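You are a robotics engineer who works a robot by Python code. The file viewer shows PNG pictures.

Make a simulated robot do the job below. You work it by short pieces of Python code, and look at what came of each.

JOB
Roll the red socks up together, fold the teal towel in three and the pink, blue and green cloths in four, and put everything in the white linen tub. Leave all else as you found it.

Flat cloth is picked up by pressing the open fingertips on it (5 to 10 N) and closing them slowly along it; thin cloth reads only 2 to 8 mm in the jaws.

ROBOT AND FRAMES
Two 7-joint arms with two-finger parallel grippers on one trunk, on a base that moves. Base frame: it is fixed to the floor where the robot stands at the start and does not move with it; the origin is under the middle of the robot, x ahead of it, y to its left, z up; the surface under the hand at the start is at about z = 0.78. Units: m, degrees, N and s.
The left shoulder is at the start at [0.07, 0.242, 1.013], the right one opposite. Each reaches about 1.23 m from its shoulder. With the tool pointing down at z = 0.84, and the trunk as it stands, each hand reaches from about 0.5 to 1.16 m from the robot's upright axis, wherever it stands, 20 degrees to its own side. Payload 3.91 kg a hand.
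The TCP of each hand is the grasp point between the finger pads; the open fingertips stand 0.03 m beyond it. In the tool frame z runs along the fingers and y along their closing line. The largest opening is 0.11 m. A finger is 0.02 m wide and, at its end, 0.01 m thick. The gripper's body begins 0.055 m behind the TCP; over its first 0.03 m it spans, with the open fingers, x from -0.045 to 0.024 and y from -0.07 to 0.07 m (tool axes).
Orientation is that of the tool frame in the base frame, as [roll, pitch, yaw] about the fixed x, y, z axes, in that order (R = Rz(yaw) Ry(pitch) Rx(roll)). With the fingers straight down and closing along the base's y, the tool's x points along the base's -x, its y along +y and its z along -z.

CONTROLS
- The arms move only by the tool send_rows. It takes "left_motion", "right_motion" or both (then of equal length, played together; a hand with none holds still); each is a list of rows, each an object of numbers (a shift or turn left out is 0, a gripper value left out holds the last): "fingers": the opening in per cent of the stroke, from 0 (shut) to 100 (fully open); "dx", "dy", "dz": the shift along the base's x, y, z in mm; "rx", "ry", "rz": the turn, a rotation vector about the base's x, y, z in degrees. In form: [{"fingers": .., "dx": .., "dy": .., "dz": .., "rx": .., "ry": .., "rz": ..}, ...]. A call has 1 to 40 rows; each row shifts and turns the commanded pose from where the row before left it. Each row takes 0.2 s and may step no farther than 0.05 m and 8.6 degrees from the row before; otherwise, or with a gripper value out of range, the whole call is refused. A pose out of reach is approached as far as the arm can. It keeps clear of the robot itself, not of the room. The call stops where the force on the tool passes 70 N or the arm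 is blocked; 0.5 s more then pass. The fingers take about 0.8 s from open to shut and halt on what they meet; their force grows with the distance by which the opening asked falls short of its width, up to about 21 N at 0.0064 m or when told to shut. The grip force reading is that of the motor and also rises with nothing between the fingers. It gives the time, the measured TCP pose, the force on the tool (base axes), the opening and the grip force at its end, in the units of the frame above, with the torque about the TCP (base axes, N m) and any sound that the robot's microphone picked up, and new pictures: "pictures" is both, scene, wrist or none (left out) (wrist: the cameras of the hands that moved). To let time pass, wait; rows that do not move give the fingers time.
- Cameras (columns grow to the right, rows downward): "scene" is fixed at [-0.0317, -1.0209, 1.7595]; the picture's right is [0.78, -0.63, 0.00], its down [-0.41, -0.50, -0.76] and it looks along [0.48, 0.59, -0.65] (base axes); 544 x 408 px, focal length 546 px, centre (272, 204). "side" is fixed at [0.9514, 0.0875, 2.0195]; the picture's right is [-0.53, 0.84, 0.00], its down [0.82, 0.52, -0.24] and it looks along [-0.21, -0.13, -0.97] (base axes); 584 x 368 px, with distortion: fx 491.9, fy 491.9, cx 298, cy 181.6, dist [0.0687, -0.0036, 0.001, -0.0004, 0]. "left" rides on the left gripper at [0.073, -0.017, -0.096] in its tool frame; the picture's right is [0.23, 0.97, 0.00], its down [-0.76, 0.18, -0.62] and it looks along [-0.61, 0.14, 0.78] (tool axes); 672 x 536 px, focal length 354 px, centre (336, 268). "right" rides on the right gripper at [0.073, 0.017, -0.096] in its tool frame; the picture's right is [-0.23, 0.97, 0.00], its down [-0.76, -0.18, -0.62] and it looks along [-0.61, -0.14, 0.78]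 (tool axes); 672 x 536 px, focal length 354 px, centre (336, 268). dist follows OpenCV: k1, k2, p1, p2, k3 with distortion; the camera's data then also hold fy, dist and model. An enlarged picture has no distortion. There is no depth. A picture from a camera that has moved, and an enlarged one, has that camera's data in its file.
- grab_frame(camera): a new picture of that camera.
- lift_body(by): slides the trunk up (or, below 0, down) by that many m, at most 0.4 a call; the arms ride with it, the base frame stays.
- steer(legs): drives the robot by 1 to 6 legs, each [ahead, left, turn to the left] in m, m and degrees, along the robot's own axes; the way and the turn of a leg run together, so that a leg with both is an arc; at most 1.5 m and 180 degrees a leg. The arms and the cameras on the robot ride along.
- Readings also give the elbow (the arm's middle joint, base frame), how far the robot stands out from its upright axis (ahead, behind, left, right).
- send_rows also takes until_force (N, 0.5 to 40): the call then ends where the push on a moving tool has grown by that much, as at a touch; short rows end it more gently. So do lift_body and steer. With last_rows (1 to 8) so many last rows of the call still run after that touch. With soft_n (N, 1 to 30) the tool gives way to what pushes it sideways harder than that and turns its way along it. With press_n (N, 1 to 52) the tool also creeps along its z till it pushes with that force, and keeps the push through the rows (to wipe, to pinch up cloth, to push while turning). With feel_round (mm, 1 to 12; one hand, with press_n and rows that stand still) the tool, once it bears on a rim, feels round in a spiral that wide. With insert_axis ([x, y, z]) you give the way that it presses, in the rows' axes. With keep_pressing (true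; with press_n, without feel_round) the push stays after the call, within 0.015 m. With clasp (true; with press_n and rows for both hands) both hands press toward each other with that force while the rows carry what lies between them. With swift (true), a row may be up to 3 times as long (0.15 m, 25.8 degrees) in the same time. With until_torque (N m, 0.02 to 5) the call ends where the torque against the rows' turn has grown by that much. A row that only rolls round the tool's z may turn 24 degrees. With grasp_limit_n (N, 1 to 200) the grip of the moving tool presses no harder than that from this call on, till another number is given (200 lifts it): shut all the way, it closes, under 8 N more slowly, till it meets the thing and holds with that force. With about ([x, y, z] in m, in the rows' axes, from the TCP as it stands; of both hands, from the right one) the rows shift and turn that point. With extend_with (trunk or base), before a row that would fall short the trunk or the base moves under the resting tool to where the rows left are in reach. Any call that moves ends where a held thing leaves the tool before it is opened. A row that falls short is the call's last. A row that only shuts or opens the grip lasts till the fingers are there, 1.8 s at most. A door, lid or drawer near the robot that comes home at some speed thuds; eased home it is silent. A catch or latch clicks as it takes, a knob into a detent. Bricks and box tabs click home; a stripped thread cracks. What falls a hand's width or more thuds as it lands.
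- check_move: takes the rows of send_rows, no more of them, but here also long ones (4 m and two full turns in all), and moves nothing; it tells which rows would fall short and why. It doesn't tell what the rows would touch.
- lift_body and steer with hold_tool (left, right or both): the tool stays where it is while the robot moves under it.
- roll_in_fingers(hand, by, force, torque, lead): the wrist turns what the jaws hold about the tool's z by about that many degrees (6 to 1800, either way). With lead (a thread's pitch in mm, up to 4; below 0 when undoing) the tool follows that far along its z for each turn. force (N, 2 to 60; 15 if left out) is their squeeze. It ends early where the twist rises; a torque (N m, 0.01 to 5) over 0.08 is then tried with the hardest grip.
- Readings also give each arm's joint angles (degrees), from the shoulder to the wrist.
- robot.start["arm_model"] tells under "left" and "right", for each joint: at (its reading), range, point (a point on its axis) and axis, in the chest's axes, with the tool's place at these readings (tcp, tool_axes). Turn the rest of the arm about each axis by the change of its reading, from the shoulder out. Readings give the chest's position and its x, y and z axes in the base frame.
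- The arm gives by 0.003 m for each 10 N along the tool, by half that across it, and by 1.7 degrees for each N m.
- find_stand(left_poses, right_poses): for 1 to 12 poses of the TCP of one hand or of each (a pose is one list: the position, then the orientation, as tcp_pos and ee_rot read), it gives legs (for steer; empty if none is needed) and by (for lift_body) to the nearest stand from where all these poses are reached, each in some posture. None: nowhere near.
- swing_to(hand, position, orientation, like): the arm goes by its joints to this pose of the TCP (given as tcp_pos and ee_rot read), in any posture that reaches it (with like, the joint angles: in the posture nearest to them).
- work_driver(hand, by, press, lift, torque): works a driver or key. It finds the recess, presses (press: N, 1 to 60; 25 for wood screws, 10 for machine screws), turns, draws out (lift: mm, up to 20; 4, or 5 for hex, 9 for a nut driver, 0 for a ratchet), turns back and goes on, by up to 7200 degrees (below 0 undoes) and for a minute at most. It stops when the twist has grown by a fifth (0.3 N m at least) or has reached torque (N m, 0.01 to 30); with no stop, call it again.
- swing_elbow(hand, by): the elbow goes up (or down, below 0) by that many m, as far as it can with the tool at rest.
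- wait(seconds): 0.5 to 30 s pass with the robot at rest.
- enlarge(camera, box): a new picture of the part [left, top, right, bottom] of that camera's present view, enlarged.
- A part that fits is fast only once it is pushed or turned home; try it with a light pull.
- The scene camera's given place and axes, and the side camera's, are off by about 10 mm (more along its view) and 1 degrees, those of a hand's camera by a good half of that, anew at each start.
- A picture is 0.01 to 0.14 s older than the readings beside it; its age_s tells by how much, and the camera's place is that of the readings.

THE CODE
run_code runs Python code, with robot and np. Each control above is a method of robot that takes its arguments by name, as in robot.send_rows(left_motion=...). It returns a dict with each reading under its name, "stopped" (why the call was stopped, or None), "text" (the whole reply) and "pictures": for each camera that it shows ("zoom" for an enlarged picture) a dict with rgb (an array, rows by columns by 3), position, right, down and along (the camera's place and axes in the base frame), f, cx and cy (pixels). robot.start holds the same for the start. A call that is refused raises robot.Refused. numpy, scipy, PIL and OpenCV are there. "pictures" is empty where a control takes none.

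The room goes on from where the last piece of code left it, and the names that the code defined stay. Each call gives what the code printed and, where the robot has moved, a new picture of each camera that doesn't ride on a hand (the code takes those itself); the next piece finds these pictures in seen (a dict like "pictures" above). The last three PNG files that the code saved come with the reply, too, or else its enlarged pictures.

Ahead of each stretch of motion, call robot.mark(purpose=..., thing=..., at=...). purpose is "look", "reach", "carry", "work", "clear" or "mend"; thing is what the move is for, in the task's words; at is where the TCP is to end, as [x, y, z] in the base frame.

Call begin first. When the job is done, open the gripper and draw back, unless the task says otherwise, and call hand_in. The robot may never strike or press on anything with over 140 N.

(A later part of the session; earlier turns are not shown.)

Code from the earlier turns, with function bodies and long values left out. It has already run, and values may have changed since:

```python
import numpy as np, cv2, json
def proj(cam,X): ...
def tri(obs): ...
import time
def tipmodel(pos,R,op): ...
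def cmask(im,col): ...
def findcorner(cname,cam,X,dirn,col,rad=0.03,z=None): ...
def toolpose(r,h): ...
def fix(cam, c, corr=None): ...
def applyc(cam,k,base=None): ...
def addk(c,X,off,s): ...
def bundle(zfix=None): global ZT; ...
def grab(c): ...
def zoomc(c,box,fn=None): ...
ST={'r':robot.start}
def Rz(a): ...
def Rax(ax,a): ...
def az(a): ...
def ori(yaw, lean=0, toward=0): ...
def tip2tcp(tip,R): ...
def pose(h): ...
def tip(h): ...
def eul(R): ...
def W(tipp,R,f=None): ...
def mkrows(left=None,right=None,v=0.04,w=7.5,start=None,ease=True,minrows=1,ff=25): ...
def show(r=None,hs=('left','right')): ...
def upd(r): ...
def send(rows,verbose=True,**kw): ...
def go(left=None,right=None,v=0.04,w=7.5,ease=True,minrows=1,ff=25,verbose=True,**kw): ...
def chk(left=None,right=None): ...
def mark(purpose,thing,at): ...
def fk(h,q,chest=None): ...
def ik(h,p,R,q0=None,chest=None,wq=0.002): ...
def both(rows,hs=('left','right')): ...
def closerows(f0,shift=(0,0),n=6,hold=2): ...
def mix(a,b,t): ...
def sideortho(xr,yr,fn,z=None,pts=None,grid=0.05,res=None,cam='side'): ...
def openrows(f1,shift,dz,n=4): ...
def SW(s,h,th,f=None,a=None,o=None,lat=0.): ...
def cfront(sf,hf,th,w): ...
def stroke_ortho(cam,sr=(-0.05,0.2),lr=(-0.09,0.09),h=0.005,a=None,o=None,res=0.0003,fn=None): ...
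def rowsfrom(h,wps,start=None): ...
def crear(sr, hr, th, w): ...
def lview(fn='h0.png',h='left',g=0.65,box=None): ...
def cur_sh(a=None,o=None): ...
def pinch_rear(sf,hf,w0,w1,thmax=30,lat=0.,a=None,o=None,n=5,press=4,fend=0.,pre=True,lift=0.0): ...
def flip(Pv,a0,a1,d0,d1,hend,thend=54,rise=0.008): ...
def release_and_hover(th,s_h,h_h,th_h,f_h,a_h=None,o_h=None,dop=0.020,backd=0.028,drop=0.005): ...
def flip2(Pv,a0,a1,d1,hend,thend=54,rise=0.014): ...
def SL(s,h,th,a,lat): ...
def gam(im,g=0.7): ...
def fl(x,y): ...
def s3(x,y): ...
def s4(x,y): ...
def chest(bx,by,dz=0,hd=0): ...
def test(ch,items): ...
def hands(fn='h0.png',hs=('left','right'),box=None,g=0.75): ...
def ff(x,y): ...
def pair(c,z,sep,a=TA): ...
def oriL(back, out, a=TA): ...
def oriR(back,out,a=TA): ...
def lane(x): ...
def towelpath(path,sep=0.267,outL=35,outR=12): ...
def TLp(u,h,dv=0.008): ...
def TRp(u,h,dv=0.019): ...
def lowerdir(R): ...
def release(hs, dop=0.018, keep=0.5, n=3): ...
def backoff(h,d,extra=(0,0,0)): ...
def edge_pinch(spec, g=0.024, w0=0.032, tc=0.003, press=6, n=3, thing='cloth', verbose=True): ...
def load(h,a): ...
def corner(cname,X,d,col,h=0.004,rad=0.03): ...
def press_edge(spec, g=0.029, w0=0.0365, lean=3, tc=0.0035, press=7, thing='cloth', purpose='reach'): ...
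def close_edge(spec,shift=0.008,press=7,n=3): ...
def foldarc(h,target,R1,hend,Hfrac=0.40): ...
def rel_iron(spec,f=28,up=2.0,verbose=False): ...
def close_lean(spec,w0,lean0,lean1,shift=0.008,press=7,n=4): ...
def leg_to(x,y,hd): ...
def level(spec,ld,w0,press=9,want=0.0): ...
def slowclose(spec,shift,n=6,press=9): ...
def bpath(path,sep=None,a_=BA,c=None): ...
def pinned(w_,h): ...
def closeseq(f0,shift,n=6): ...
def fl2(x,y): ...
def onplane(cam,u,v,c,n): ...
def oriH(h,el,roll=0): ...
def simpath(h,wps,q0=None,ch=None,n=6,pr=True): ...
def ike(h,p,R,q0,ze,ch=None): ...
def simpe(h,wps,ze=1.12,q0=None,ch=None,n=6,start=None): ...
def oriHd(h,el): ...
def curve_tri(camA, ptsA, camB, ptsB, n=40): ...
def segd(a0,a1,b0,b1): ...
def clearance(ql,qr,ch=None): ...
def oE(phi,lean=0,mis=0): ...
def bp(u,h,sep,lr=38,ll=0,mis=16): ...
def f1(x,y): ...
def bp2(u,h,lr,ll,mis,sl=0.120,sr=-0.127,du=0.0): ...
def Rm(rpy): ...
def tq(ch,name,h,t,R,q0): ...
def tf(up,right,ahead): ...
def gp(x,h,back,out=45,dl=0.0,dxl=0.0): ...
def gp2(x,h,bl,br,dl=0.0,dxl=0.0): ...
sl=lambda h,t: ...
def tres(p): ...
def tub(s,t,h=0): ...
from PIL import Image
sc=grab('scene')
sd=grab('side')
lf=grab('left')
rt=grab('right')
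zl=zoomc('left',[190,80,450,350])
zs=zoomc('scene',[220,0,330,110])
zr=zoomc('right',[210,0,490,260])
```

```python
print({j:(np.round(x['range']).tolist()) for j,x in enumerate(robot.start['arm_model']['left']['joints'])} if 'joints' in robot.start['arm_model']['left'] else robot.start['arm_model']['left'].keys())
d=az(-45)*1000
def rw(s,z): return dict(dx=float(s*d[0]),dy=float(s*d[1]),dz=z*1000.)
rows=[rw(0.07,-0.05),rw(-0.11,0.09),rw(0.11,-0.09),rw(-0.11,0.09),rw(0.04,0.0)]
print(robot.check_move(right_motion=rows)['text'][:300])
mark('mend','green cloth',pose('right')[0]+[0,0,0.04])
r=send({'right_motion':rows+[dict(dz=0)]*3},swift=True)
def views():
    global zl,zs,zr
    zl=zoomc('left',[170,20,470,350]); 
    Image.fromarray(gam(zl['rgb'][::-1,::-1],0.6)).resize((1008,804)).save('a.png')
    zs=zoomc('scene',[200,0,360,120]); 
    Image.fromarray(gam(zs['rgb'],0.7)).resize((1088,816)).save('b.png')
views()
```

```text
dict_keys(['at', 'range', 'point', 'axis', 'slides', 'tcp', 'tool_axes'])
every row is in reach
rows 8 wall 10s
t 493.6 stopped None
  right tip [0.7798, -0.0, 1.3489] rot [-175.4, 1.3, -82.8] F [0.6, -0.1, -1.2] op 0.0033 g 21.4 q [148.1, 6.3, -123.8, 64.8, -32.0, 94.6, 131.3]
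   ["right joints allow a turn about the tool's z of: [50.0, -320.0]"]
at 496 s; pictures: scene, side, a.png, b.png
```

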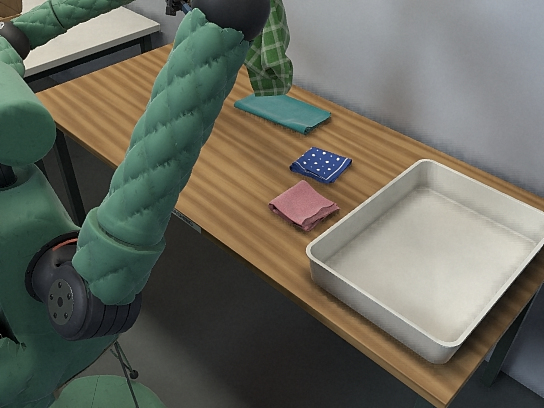

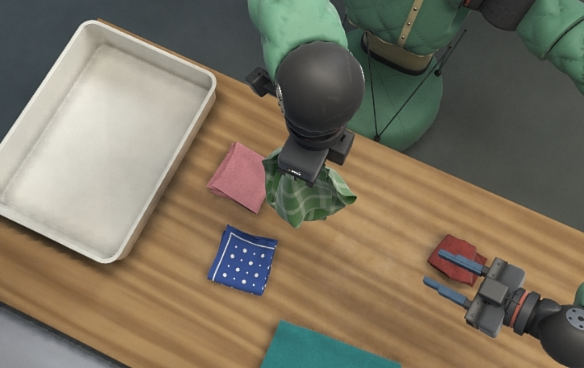

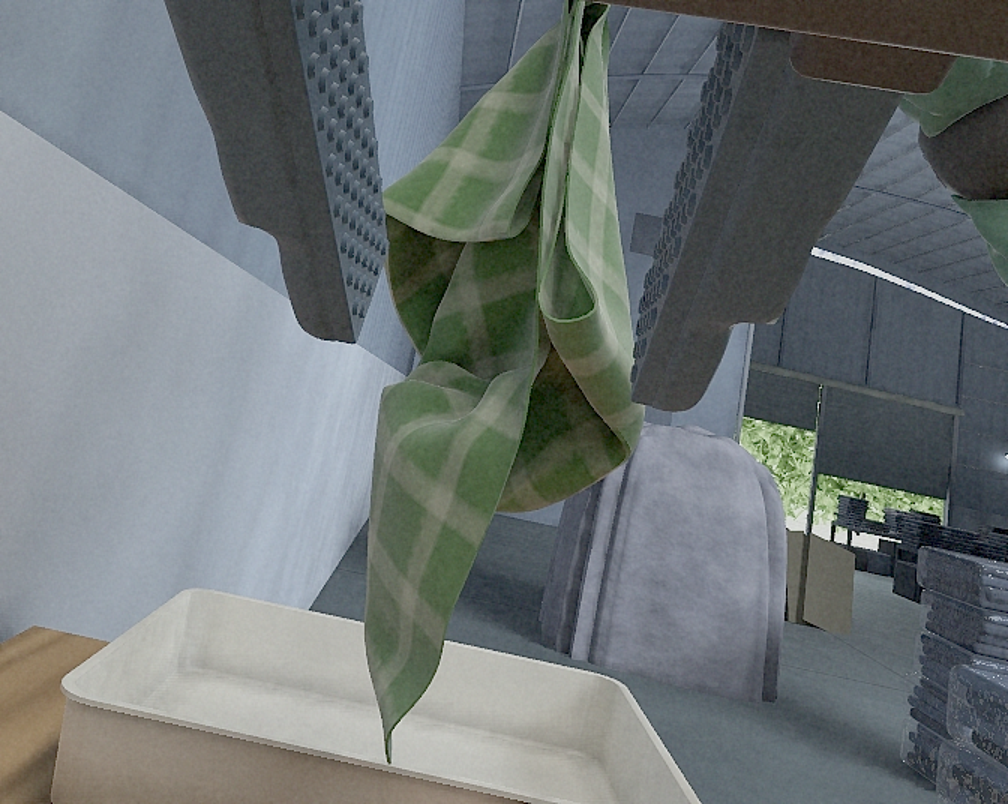

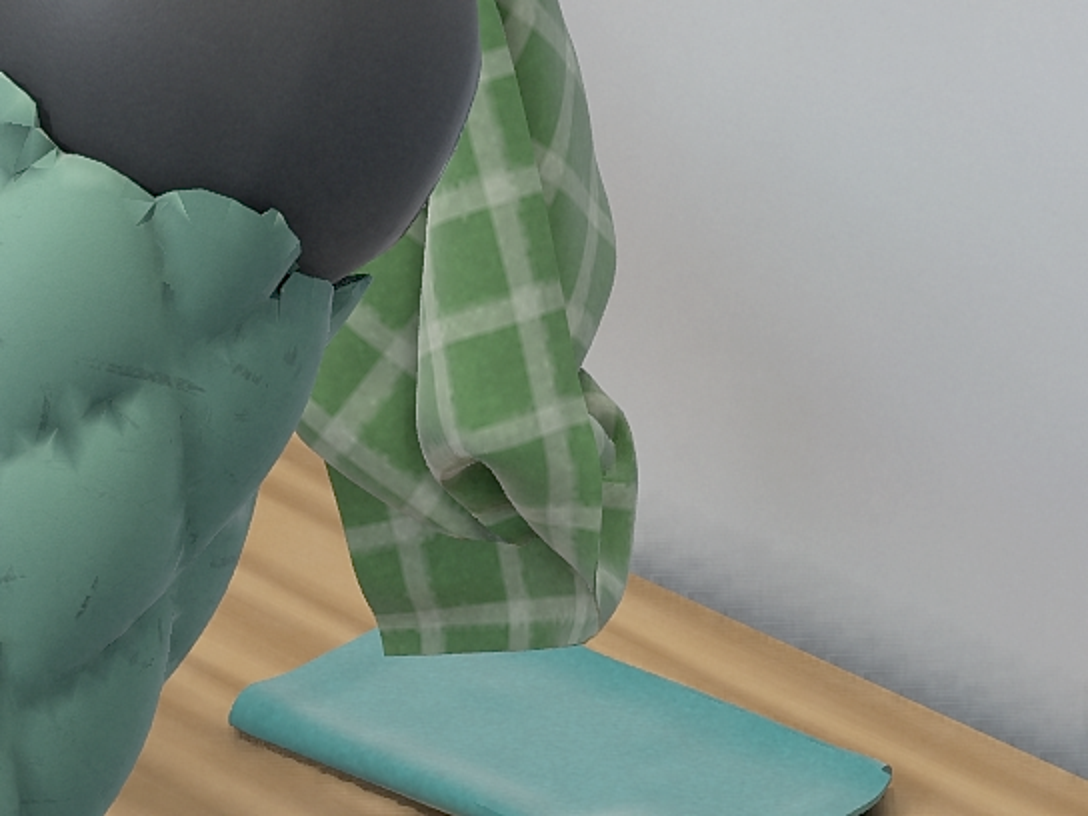

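```python
views()
print(robot.start['arm_model']['left']['range'],robot.start['arm_model']['right']['range'])
def lraw(x,y): return (672-x/1.5,536-y/1.5)
print(tri([(zl,*lraw(389,762)),(zs,385/2,655/2)]))
print(zl['f'],zs['f'])
```

```text
[[-66.0, 170.0], [-23.0, 147.0], [-147.0, 147.0], [2.0, 144.0], [-164.0, 164.0], [-115.0, 115.0], [-172.0, 172.0]] [[-66.0, 170.0], [-23.0, 147.0], [-147.0, 147.0], [2.0, 144.0], [-164.0, 164.0], [-115.0, 115.0], [-172.0, 172.0]]
(array([0.78815236, 0.03720175, 1.01396042]), [array([ -6.1, -10.2]), array([ 5., -5.])])
575.8 1857.6
at 500 s; pictures: a.png, b.png
```

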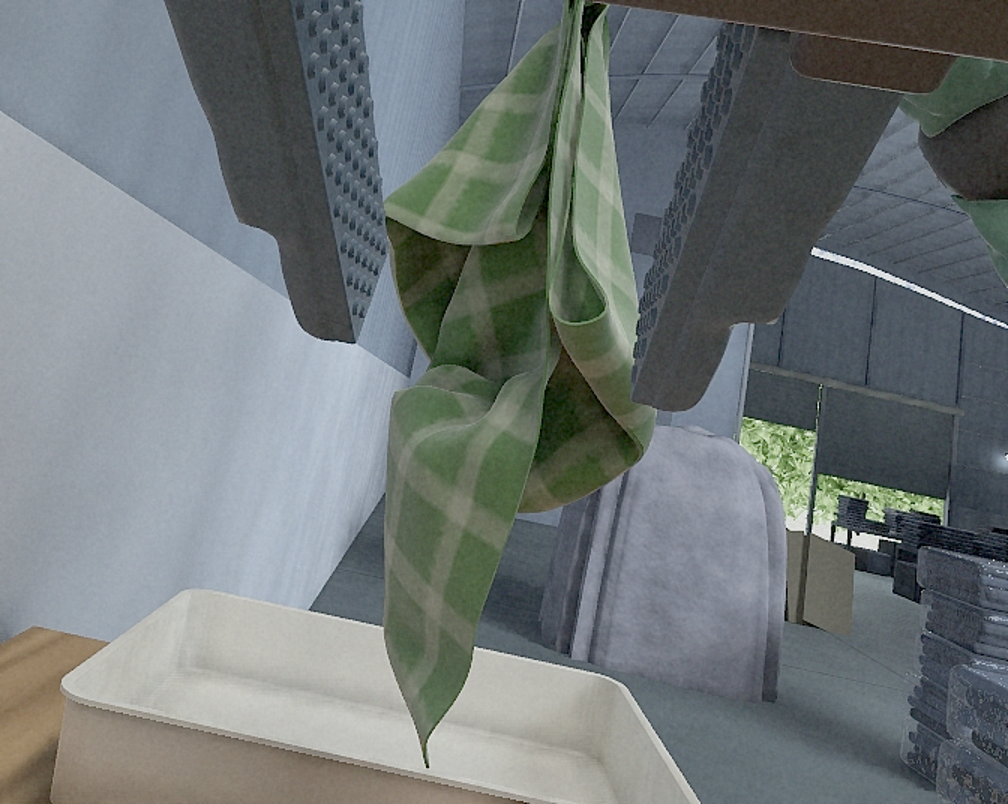

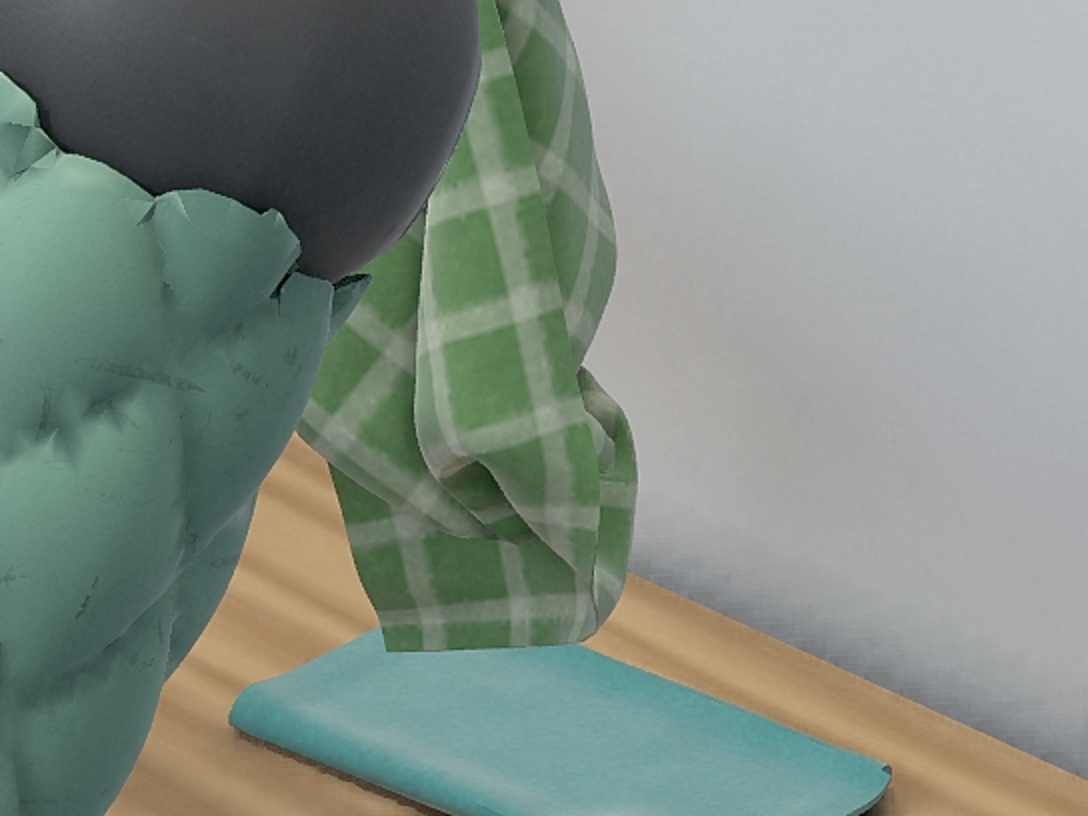

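```python
views()
D,res=tri([(zl,*lraw(428,768)),(zs,386/2,651/2)]); print(D,res)
def best(sp,poly):
    out=[]
    poly=np.array(poly,float)
    for a,b in zip(poly[:-1],poly[1:]):
        for t in np.linspace(0,1,12):
            p=a*(1-t)+b*t; X,rs=tri([(zl,*lraw(*p)),(zs,sp[0]/2,sp[1]/2)]); out.append((np.linalg.norm(rs[0]-res[0]),X,p))
    o=min(out,key=lambda x:x[0]); return o
longE=[(428,768),(420,740),(400,690),(385,645),(385,560),(388,470),(392,400)]
shortE=[(428,768),(428,738),(455,700),(472,655),(482,600),(515,510),(540,420),(545,370)]
for sp in [(435,650),(520,647),(580,642)]:
    o=best(sp,longE); print('long',sp,round(o[0],1),np.round(o[1],3),np.round(o[2]),np.round(o[1]-D,3))
for sp in [(378,612),(355,555),(330,465)]:
    o=best(sp,shortE); print('short',sp,round(o[0],1),np.round(o[1],3),np.round(o[2]),np.round(o[1]-D,3))
zd=zoomc('side',[240,130,380,240]); Image.fromarray(gam(zd['rgb'],0.7)).resize((1168,736)).save('c.png'); print(np.array(proj(zd,D))*2)
```

```text
[0.77870043 0.03089562 1.01702483] [array([ 0. , -0.1]), array([0.1, 0.2])]
long (435, 650) 0.2 [0.788 0.011 1.023] [415. 726.] [ 0.009 -0.02   0.006]
long (520, 647) 0.1 [ 0.805 -0.021  1.032] [392. 665.] [ 0.027 -0.052  0.015]
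long (580, 642) 0.7 [ 0.815 -0.046  1.042] [385. 622.] [ 0.036 -0.077  0.025]
short (378, 612) 0.0 [0.778 0.035 1.033] [438. 724.] [-0.001  0.004  0.016]
short (355, 555) 0.4 [0.77  0.039 1.059] [472. 655.] [-0.009  0.008  0.042]
short (330, 465) 0.8 [0.767 0.05  1.094] [497. 559.] [-0.012  0.019  0.077]
Traceback (most recent call last):
  File "code174", line 17, in <module>
    zd=zoomc('side',[240,130,380,240]); Image.fromarray(gam(zd['rgb'],0.7)).resize((1168,736)).save('c.png'); print(np.array(proj(zd,D))*2)
                                                                                                                    ~~~~~~~~^^^^^^^^^^^^
ValueError: setting an array element with a sequence. The requested array has an inhomogeneous shape after 1 dimensions. The detected shape was (2,) + inhomogeneous part.
at 500 s; pictures: a.png, b.png, c.png
```

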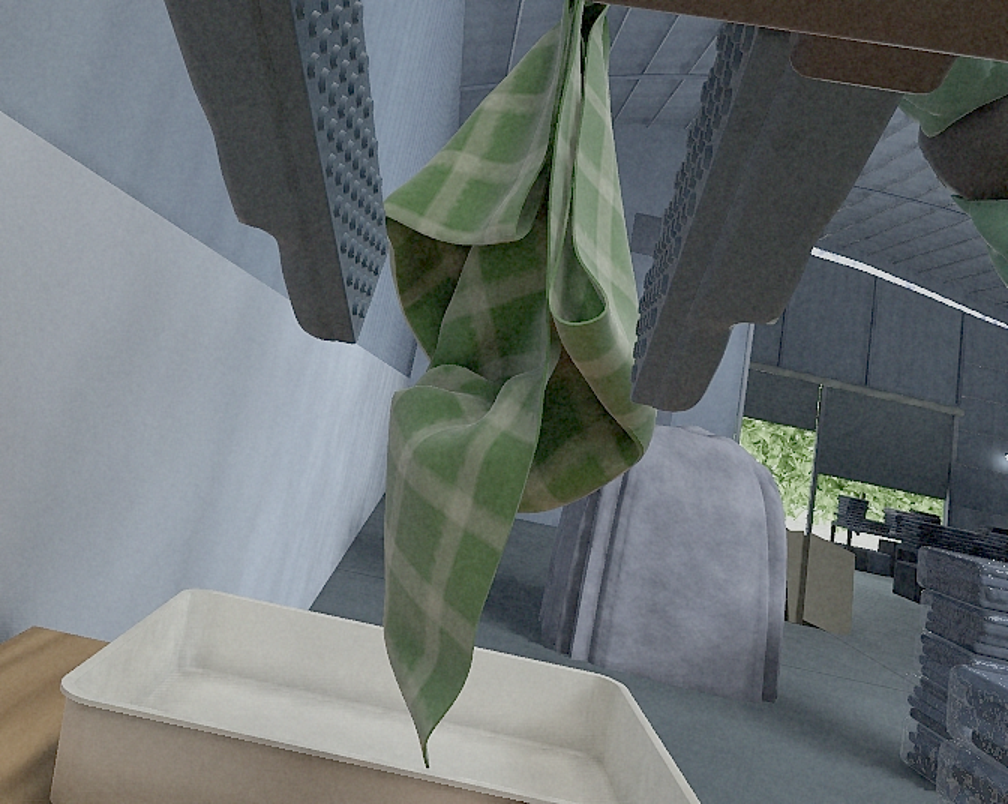

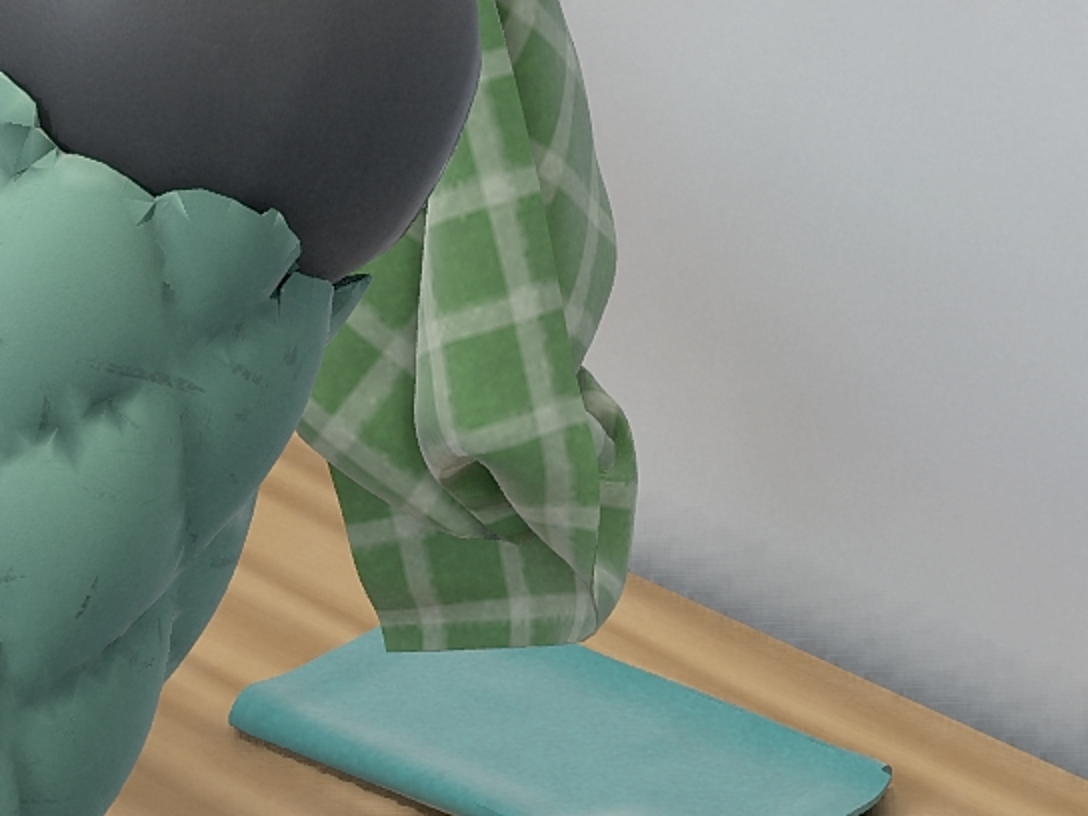

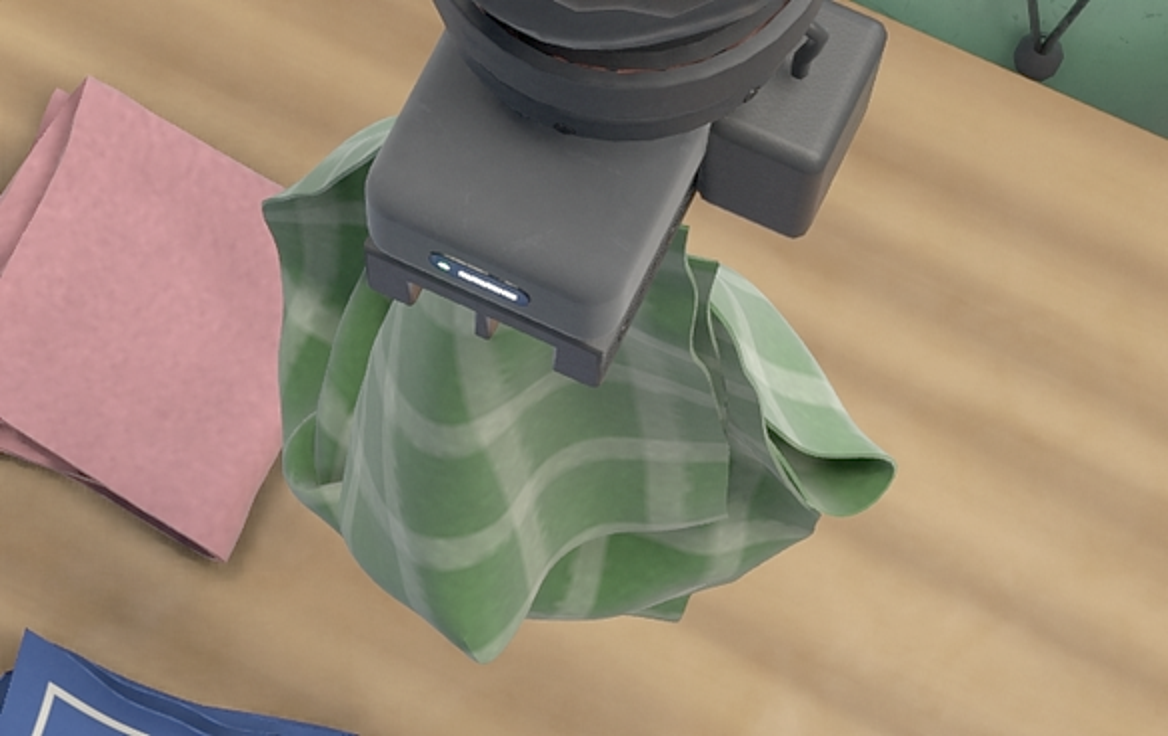

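```python
for dz in (0,0.12):
  for hd,el in ((-70,0),(-70,10),(-80,5),(-65,-5)):
    R=oriHd(hd,el); G=D+[0,0,dz]+0.022*R[:,2]-0.014*R[:,0]
    wps=[W(G-0.07*R[:,2],R),W(G,R)]
    q=simpath('left',wps,pr=False); L=fk('left',q)[2]
    print(dz,hd,el,np.round(q).astype(int).tolist(),'elb',np.round(L[3],2),'wr',np.round(L[5],2),'err',np.round(np.linalg.norm(fk('left',q)[0]-wps[-1][0]),4))
print(np.round(fk('left',ST['r']['left_joint angles'])[2][3],2))
q=simpath('right',[W(tip('right')+[0,0,0.12],pose('right')[1])])
```

```text
0 -70 0 [82, 57, -77, 113, 158, -20, -69] elb [0.37 0.58 0.97] wr [0.71 0.22 1.03] err 0.0
0 -70 10 [63, 54, -58, 113, 157, -20, -74] elb [0.37 0.56 0.87] wr [0.71 0.22 1.  ] err 0.0
0 -80 5 [68, 53, -61, 108, 157, -33, -71] elb [0.39 0.56 0.9 ] wr [0.74 0.23 1.01] err 0.0
0 -65 -5 [94, 58, -91, 115, 154, -13, -61] elb [0.37 0.59 1.03] wr [0.7  0.21 1.05] err 0.0
0.12 -70 0 [97, 57, -83, 111, 159, -21, -59] elb [0.38 0.58 1.05] wr [0.71 0.22 1.15] err 0.0
0.12 -70 10 [79, 55, -64, 112, 157, -19, -63] elb [0.39 0.57 0.96] wr [0.71 0.22 1.12] err 0.0
0.12 -80 5 [80, 53, -64, 107, 158, -33, -62] elb [0.41 0.56 0.97] wr [0.74 0.23 1.13] err 0.0
0.12 -65 -5 [106, 57, -93, 113, 149, -17, -46] elb [0.37 0.58 1.1 ] wr [0.7  0.21 1.17] err 0.0
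[0.32 0.61 1.09]
right [ 7.780e-01 -1.000e-03  1.499e+00] err 0.00 [146, -2, -123, 40, -32, 110, 124]
at 500 s; pictures: none, as the robot has not moved
```

```python
uL=np.array([0.42,-0.87,0.25]); uS=np.array([-0.1,0.22,0.97])
RG=oriHd(-80,5); G=D+0.022*uL+0.013*uS; G+= (-0.002)*az(10)
P0=G-0.055*RG[:,2]
mark('mend','green cloth',G-0.03*RG[:,2])
r=go(left=[W(G-0.11*RG[:,2]+[0,0,0.02],oriHd(-82,-2),30),W(P0,RG,27)],v=0.035)
zl=zoomc('left',[186,80,486,320]); Image.fromarray(gam(zl['rgb'][::-1,::-1],0.6)).resize((1008,804)).save('a.png')
zs=zoomc('scene',[200,20,320,110]); Image.fromarray(gam(zs['rgb'],0.7)).resize((1088,816)).save('b.png')
def lpx(c,X): u=proj(c,X)[0]; return np.round([(672-u[0])*1.5,(536-u[1])*1.5])
print(lpx(zl,D),lpx(zl,G),proj(zs,D)[0]*2)
```

```text
rows 9 wall 7s
t 502.1 stopped stopped in row 9 (left hand): the arm was blocked; the commanded pose is now the measured one
  left tip [0.7701, 0.0921, 1.0344] rot [-0.1, 87.7, -81.0] F [1.7, -1.4, 0.1] op 0.0303 g 0.1 q [54.4, 53.8, -40.3, 108.1, 143.8, -46.2, -58.6]
   ["left joints allow a turn about the tool's z of: [130.0, -240.0]", 'the left forearm leant on something, up to 36 N', 'stops so far: 1', 'stopped in row 9 (left hand): the arm was blocked; the commanded pose is now the measured one']
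[512. 669.] [515. 593.] [514.87177124 687.14555048]
at 502 s; pictures: scene, side, a.png, b.png
```

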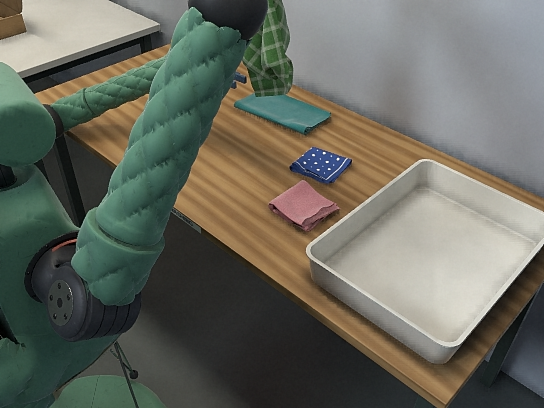

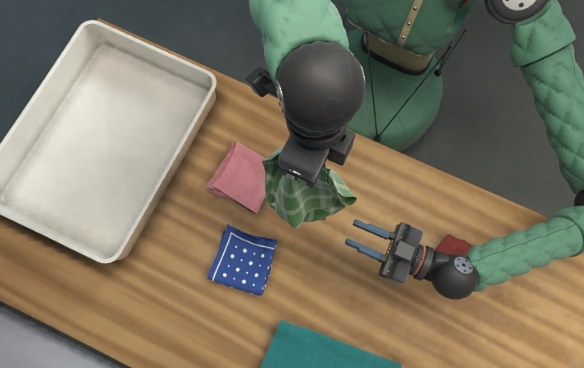

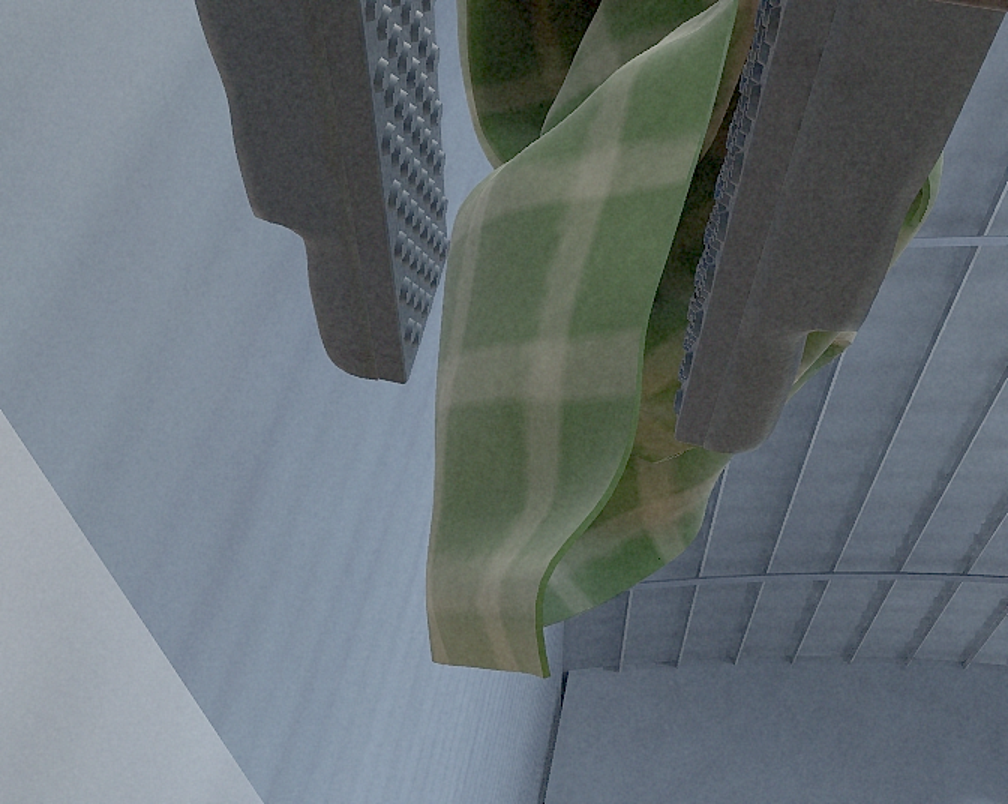

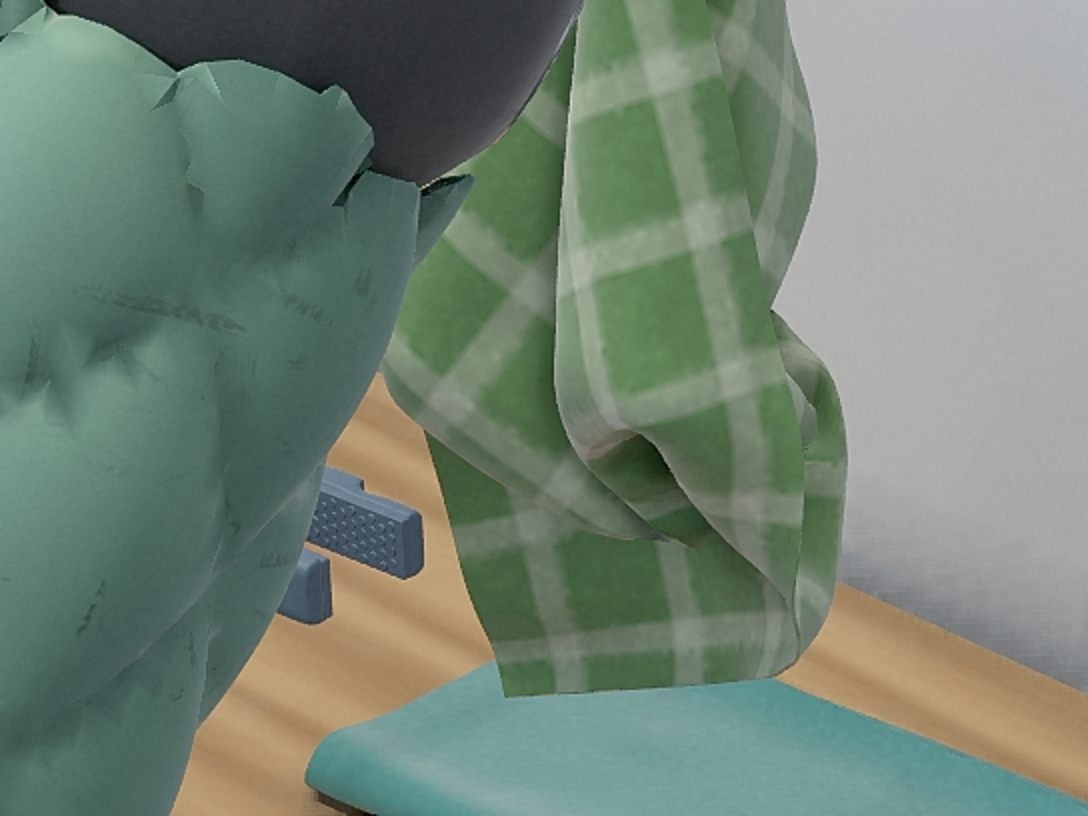

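```python
print(ST['r']['text'])
L=fk('left',ST['r']['left_joint angles'])[2]; print(np.round(L,3))
zs2=zoomc('scene',[20,50,220,200]); Image.fromarray(gam(zs2['rgb'],0.7)).resize((1088,816)).save('b.png')
zd=zoomc('side',[400,150,584,330]); Image.fromarray(gam(zd['rgb'],0.7)).resize((1168,736)).save('c.png')
```

```text
time: 502.1
left_tcp_pos: [0.7654, 0.1217, 1.0332]
left_ee_rot: [-0.1, 87.7, -81.0]
left_contact_force: [1.7, -1.4, 0.1]
left_moment: [0.02, 0.01, -0.25]
left_opening: 0.0303
left_grip_force: 0.1
left_joint angles: [54.4, 53.8, -40.3, 108.1, 143.8, -46.2, -58.6]
left_elbow: [0.347, 0.565, 0.838]
right_tcp_pos: [0.7768, -0.0005, 1.3782]
right_ee_rot: [-175.4, 1.3, -82.8]
right_contact_force: [0.8, 0.2, -1.2]
right_moment: [-0.02, 0.11, 0.03]
right_opening: 0.0033
right_grip_force: 21.1
right_joint angles: [148.5, 5.9, -124.7, 64.7, -31.3, 94.3, 130.9]
right_elbow: [0.411, -0.364, 1.463]
left joints allow a turn about the tool's z of: [130.0, -240.0]
the left forearm leant on something, up to 36 N
trunk travel left (down, up): [-0.458, 0.482]
robot x, y, heading: [0.0238, -0.1193, 3.4]
stands out: [0.81, 0.27, 0.77, 0.36]
chest position: [0.0334, -0.1158, 1.012]
chest axes: [[0.9981, 0.0603, -0.0083], [-0.0603, 0.9982, -0.0033], [0.0081, 0.0038, 1.0]]
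stops so far: 1
stopped in row 9 (left hand): the arm was blocked; the commanded pose is now the measured one
[[0.086 0.041 1.013]
 [0.08  0.127 1.013]
 [0.15  0.263 0.957]
 [0.346 0.566 0.838]
 [0.485 0.5   0.895]
 [0.727 0.306 1.033]
 [0.736 0.252 1.035]]
at 502 s; pictures: b.png, c.png
```

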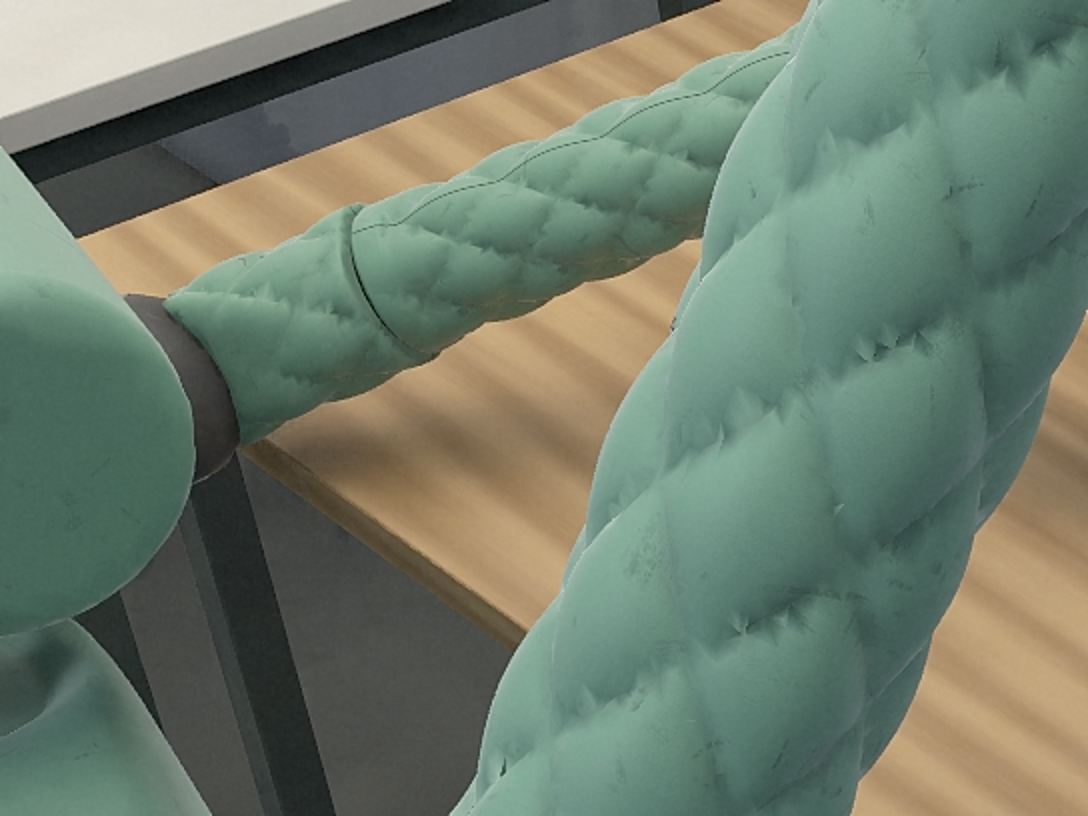

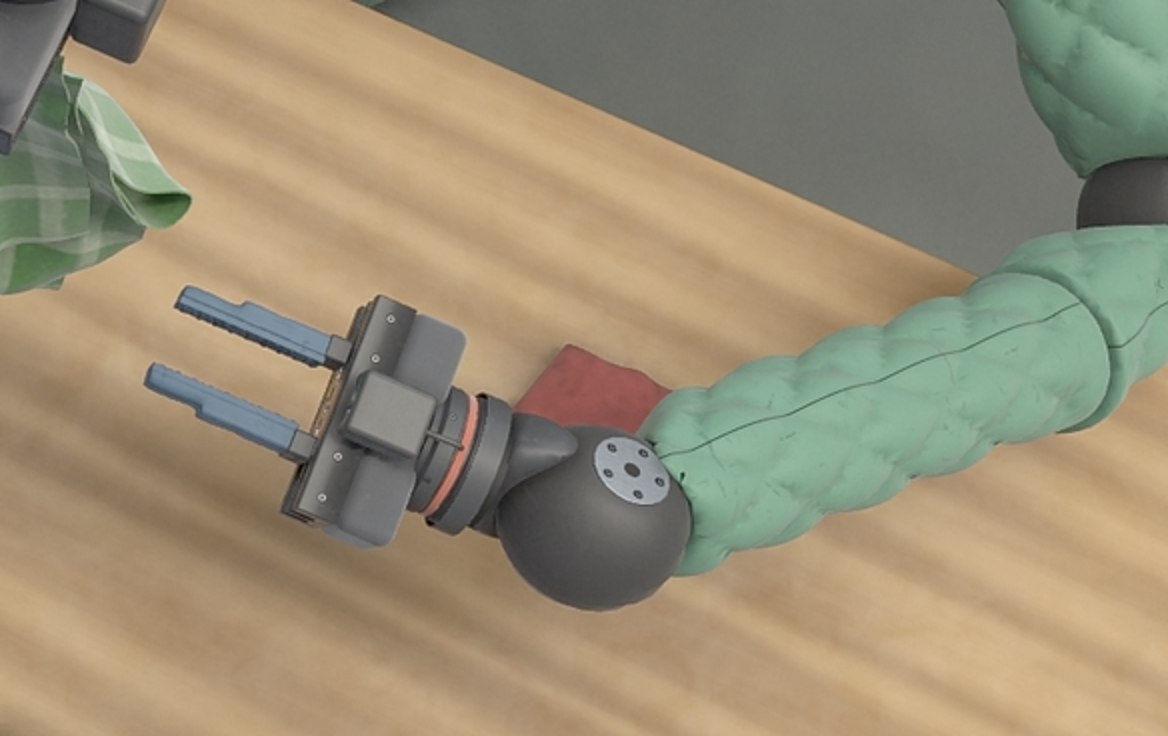

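```python
mark('mend','left forearm clear of the table edge',pose('left')[0]+[0,0,0.15])
r=upd(robot.lift_body(by=0.15)); show(r); print(r['left_elbow'],r['right_elbow'],r['chest position'],r['stopped'])
time.sleep(1.5)
zl=zoomc('left',[186,80,486,320]); Image.fromarray(gam(zl['rgb'][::-1,::-1],0.6)).resize((1008,804)).save('a.png')
zs=zoomc('scene',[200,0,320,90]); Image.fromarray(gam(zs['rgb'],0.7)).resize((1088,816)).save('b.png')
print(lpx(zl,D+[0,0,0.15]),lpx(zl,G+[0,0,0.15]),proj(zs,D+[0,0,0.15])[0]*2)
```

```text
t 504.9 stopped None
  left tip [0.7715, 0.0914, 1.1839] rot [-0.7, 87.7, -81.7] F [2.1, -1.4, 0.2] op 0.0303 g 0.1 q [54.4, 53.8, -40.4, 108.3, 143.7, -46.1, -58.5]
  right tip [0.7808, 0.0006, 1.4976] rot [-175.5, 1.3, -82.9] F [1.0, 0.5, -0.7] op 0.0033 g 20.8 q [148.6, 6.0, -124.7, 64.9, -31.3, 94.3, 131.0]
[0.347, 0.565, 0.989] [0.411, -0.366, 1.614] [0.0357, -0.1152, 1.1621] None
[517. 668.] [519. 591.] [510.79426447 393.74376154]
at 506 s; pictures: scene, side, a.png, b.png
```

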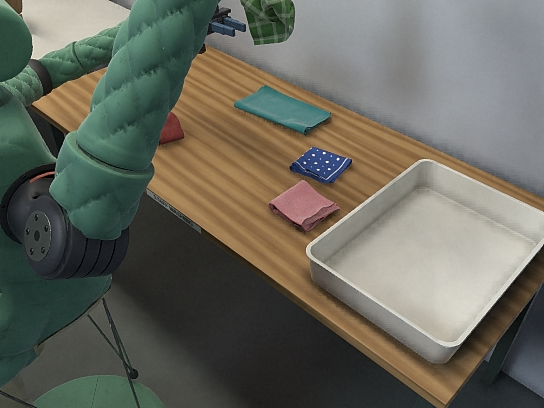

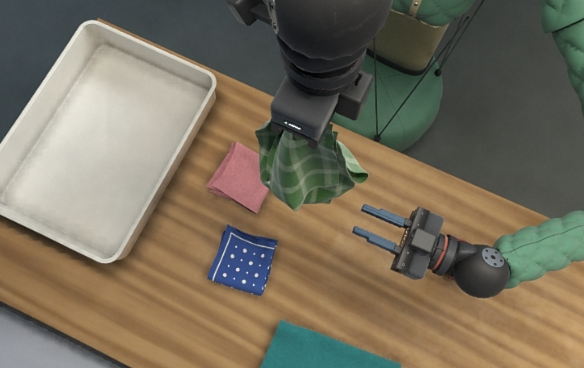

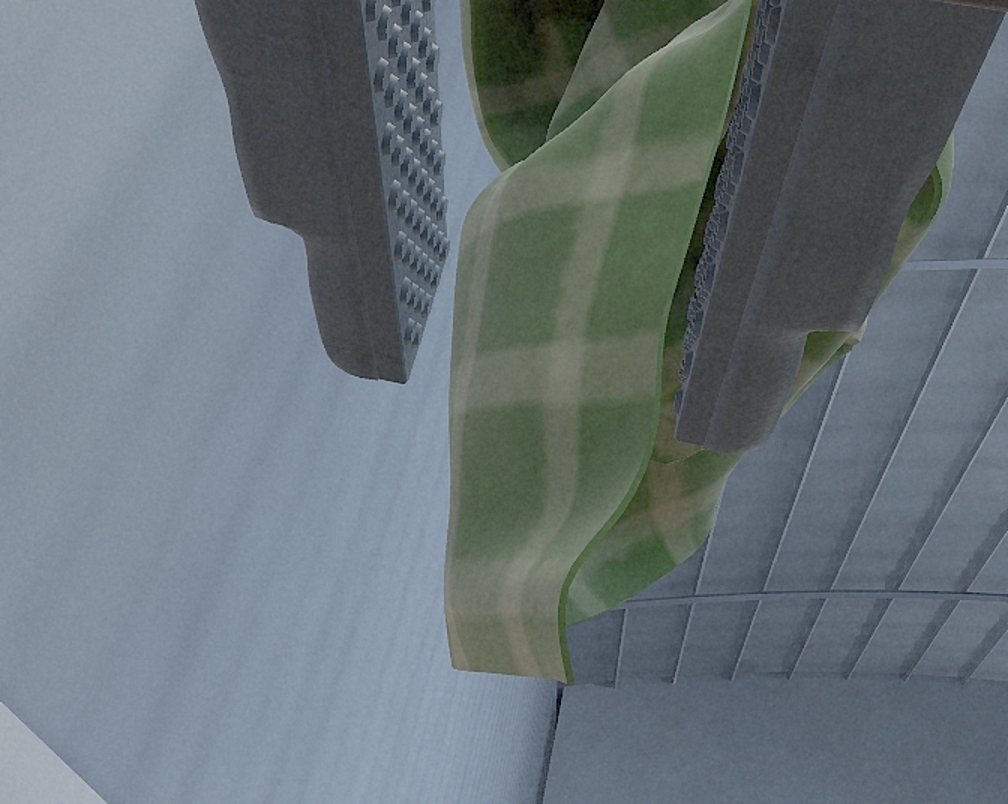

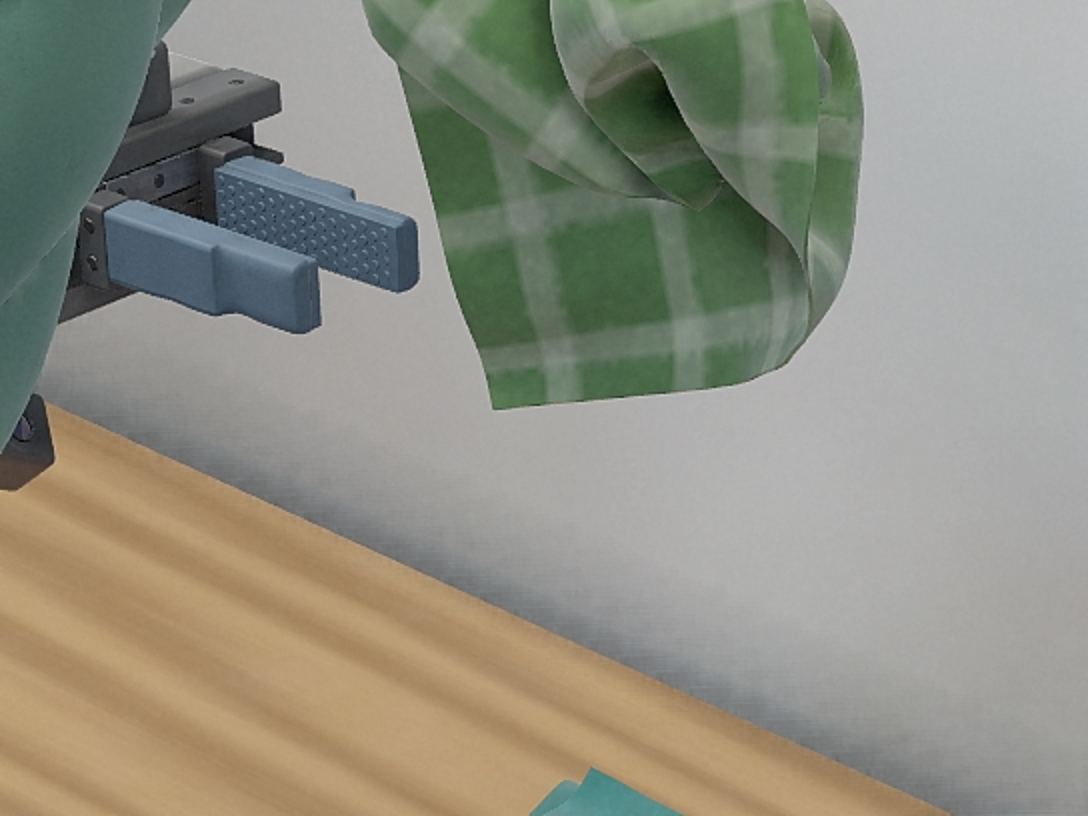

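```python
zl2=zoomc('left',[186,80,486,320]); print(np.abs(zl2['rgb'].astype(int)-zl['rgb']).mean())
D,res=tri([(zl,*lraw(572,683)),(zs,494/2,409/2)]); print(D,res)
RG=oriHd(-79,4); G=D+0.023*uL+0.013*uS+(-0.002)*az(10); print(G)
mark('mend','green cloth',G-0.03*RG[:,2])
r=go(left=[W(G-0.035*RG[:,2],RG,27),W(G,RG,27)],v=0.018); print(r['left_elbow'])
zl=zoomc('left',[186,120,486,360]); Image.fromarray(gam(zl['rgb'][::-1,::-1],0.6)).resize((1008,804)).save('a.png')
zs=zoomc('scene',[200,0,320,90]); Image.fromarray(gam(zs['rgb'],0.7)).resize((1088,816)).save('b.png')
```

```text
4.594928075396825
[0.77044835 0.02794131 1.16645663] [array([-0.2, -3.7]), array([ 0.1, -1.1])]
[0.77683873 0.01044402 1.18481663]
rows 7 wall 5s
t 507.4 stopped None
  left tip [0.7761, 0.0106, 1.1859] rot [-1.7, 86.3, -80.9] F [1.7, -1.3, 0.2] op 0.0303 g 0.0 q [57.6, 48.9, -45.6, 111.0, 137.3, -36.9, -53.7]
   ["left joints allow a turn about the tool's z of: [140.0, -240.0]", 'stops so far: 1']
[0.387, 0.536, 0.984]
at 508 s; pictures: scene, side, a.png, b.png
```

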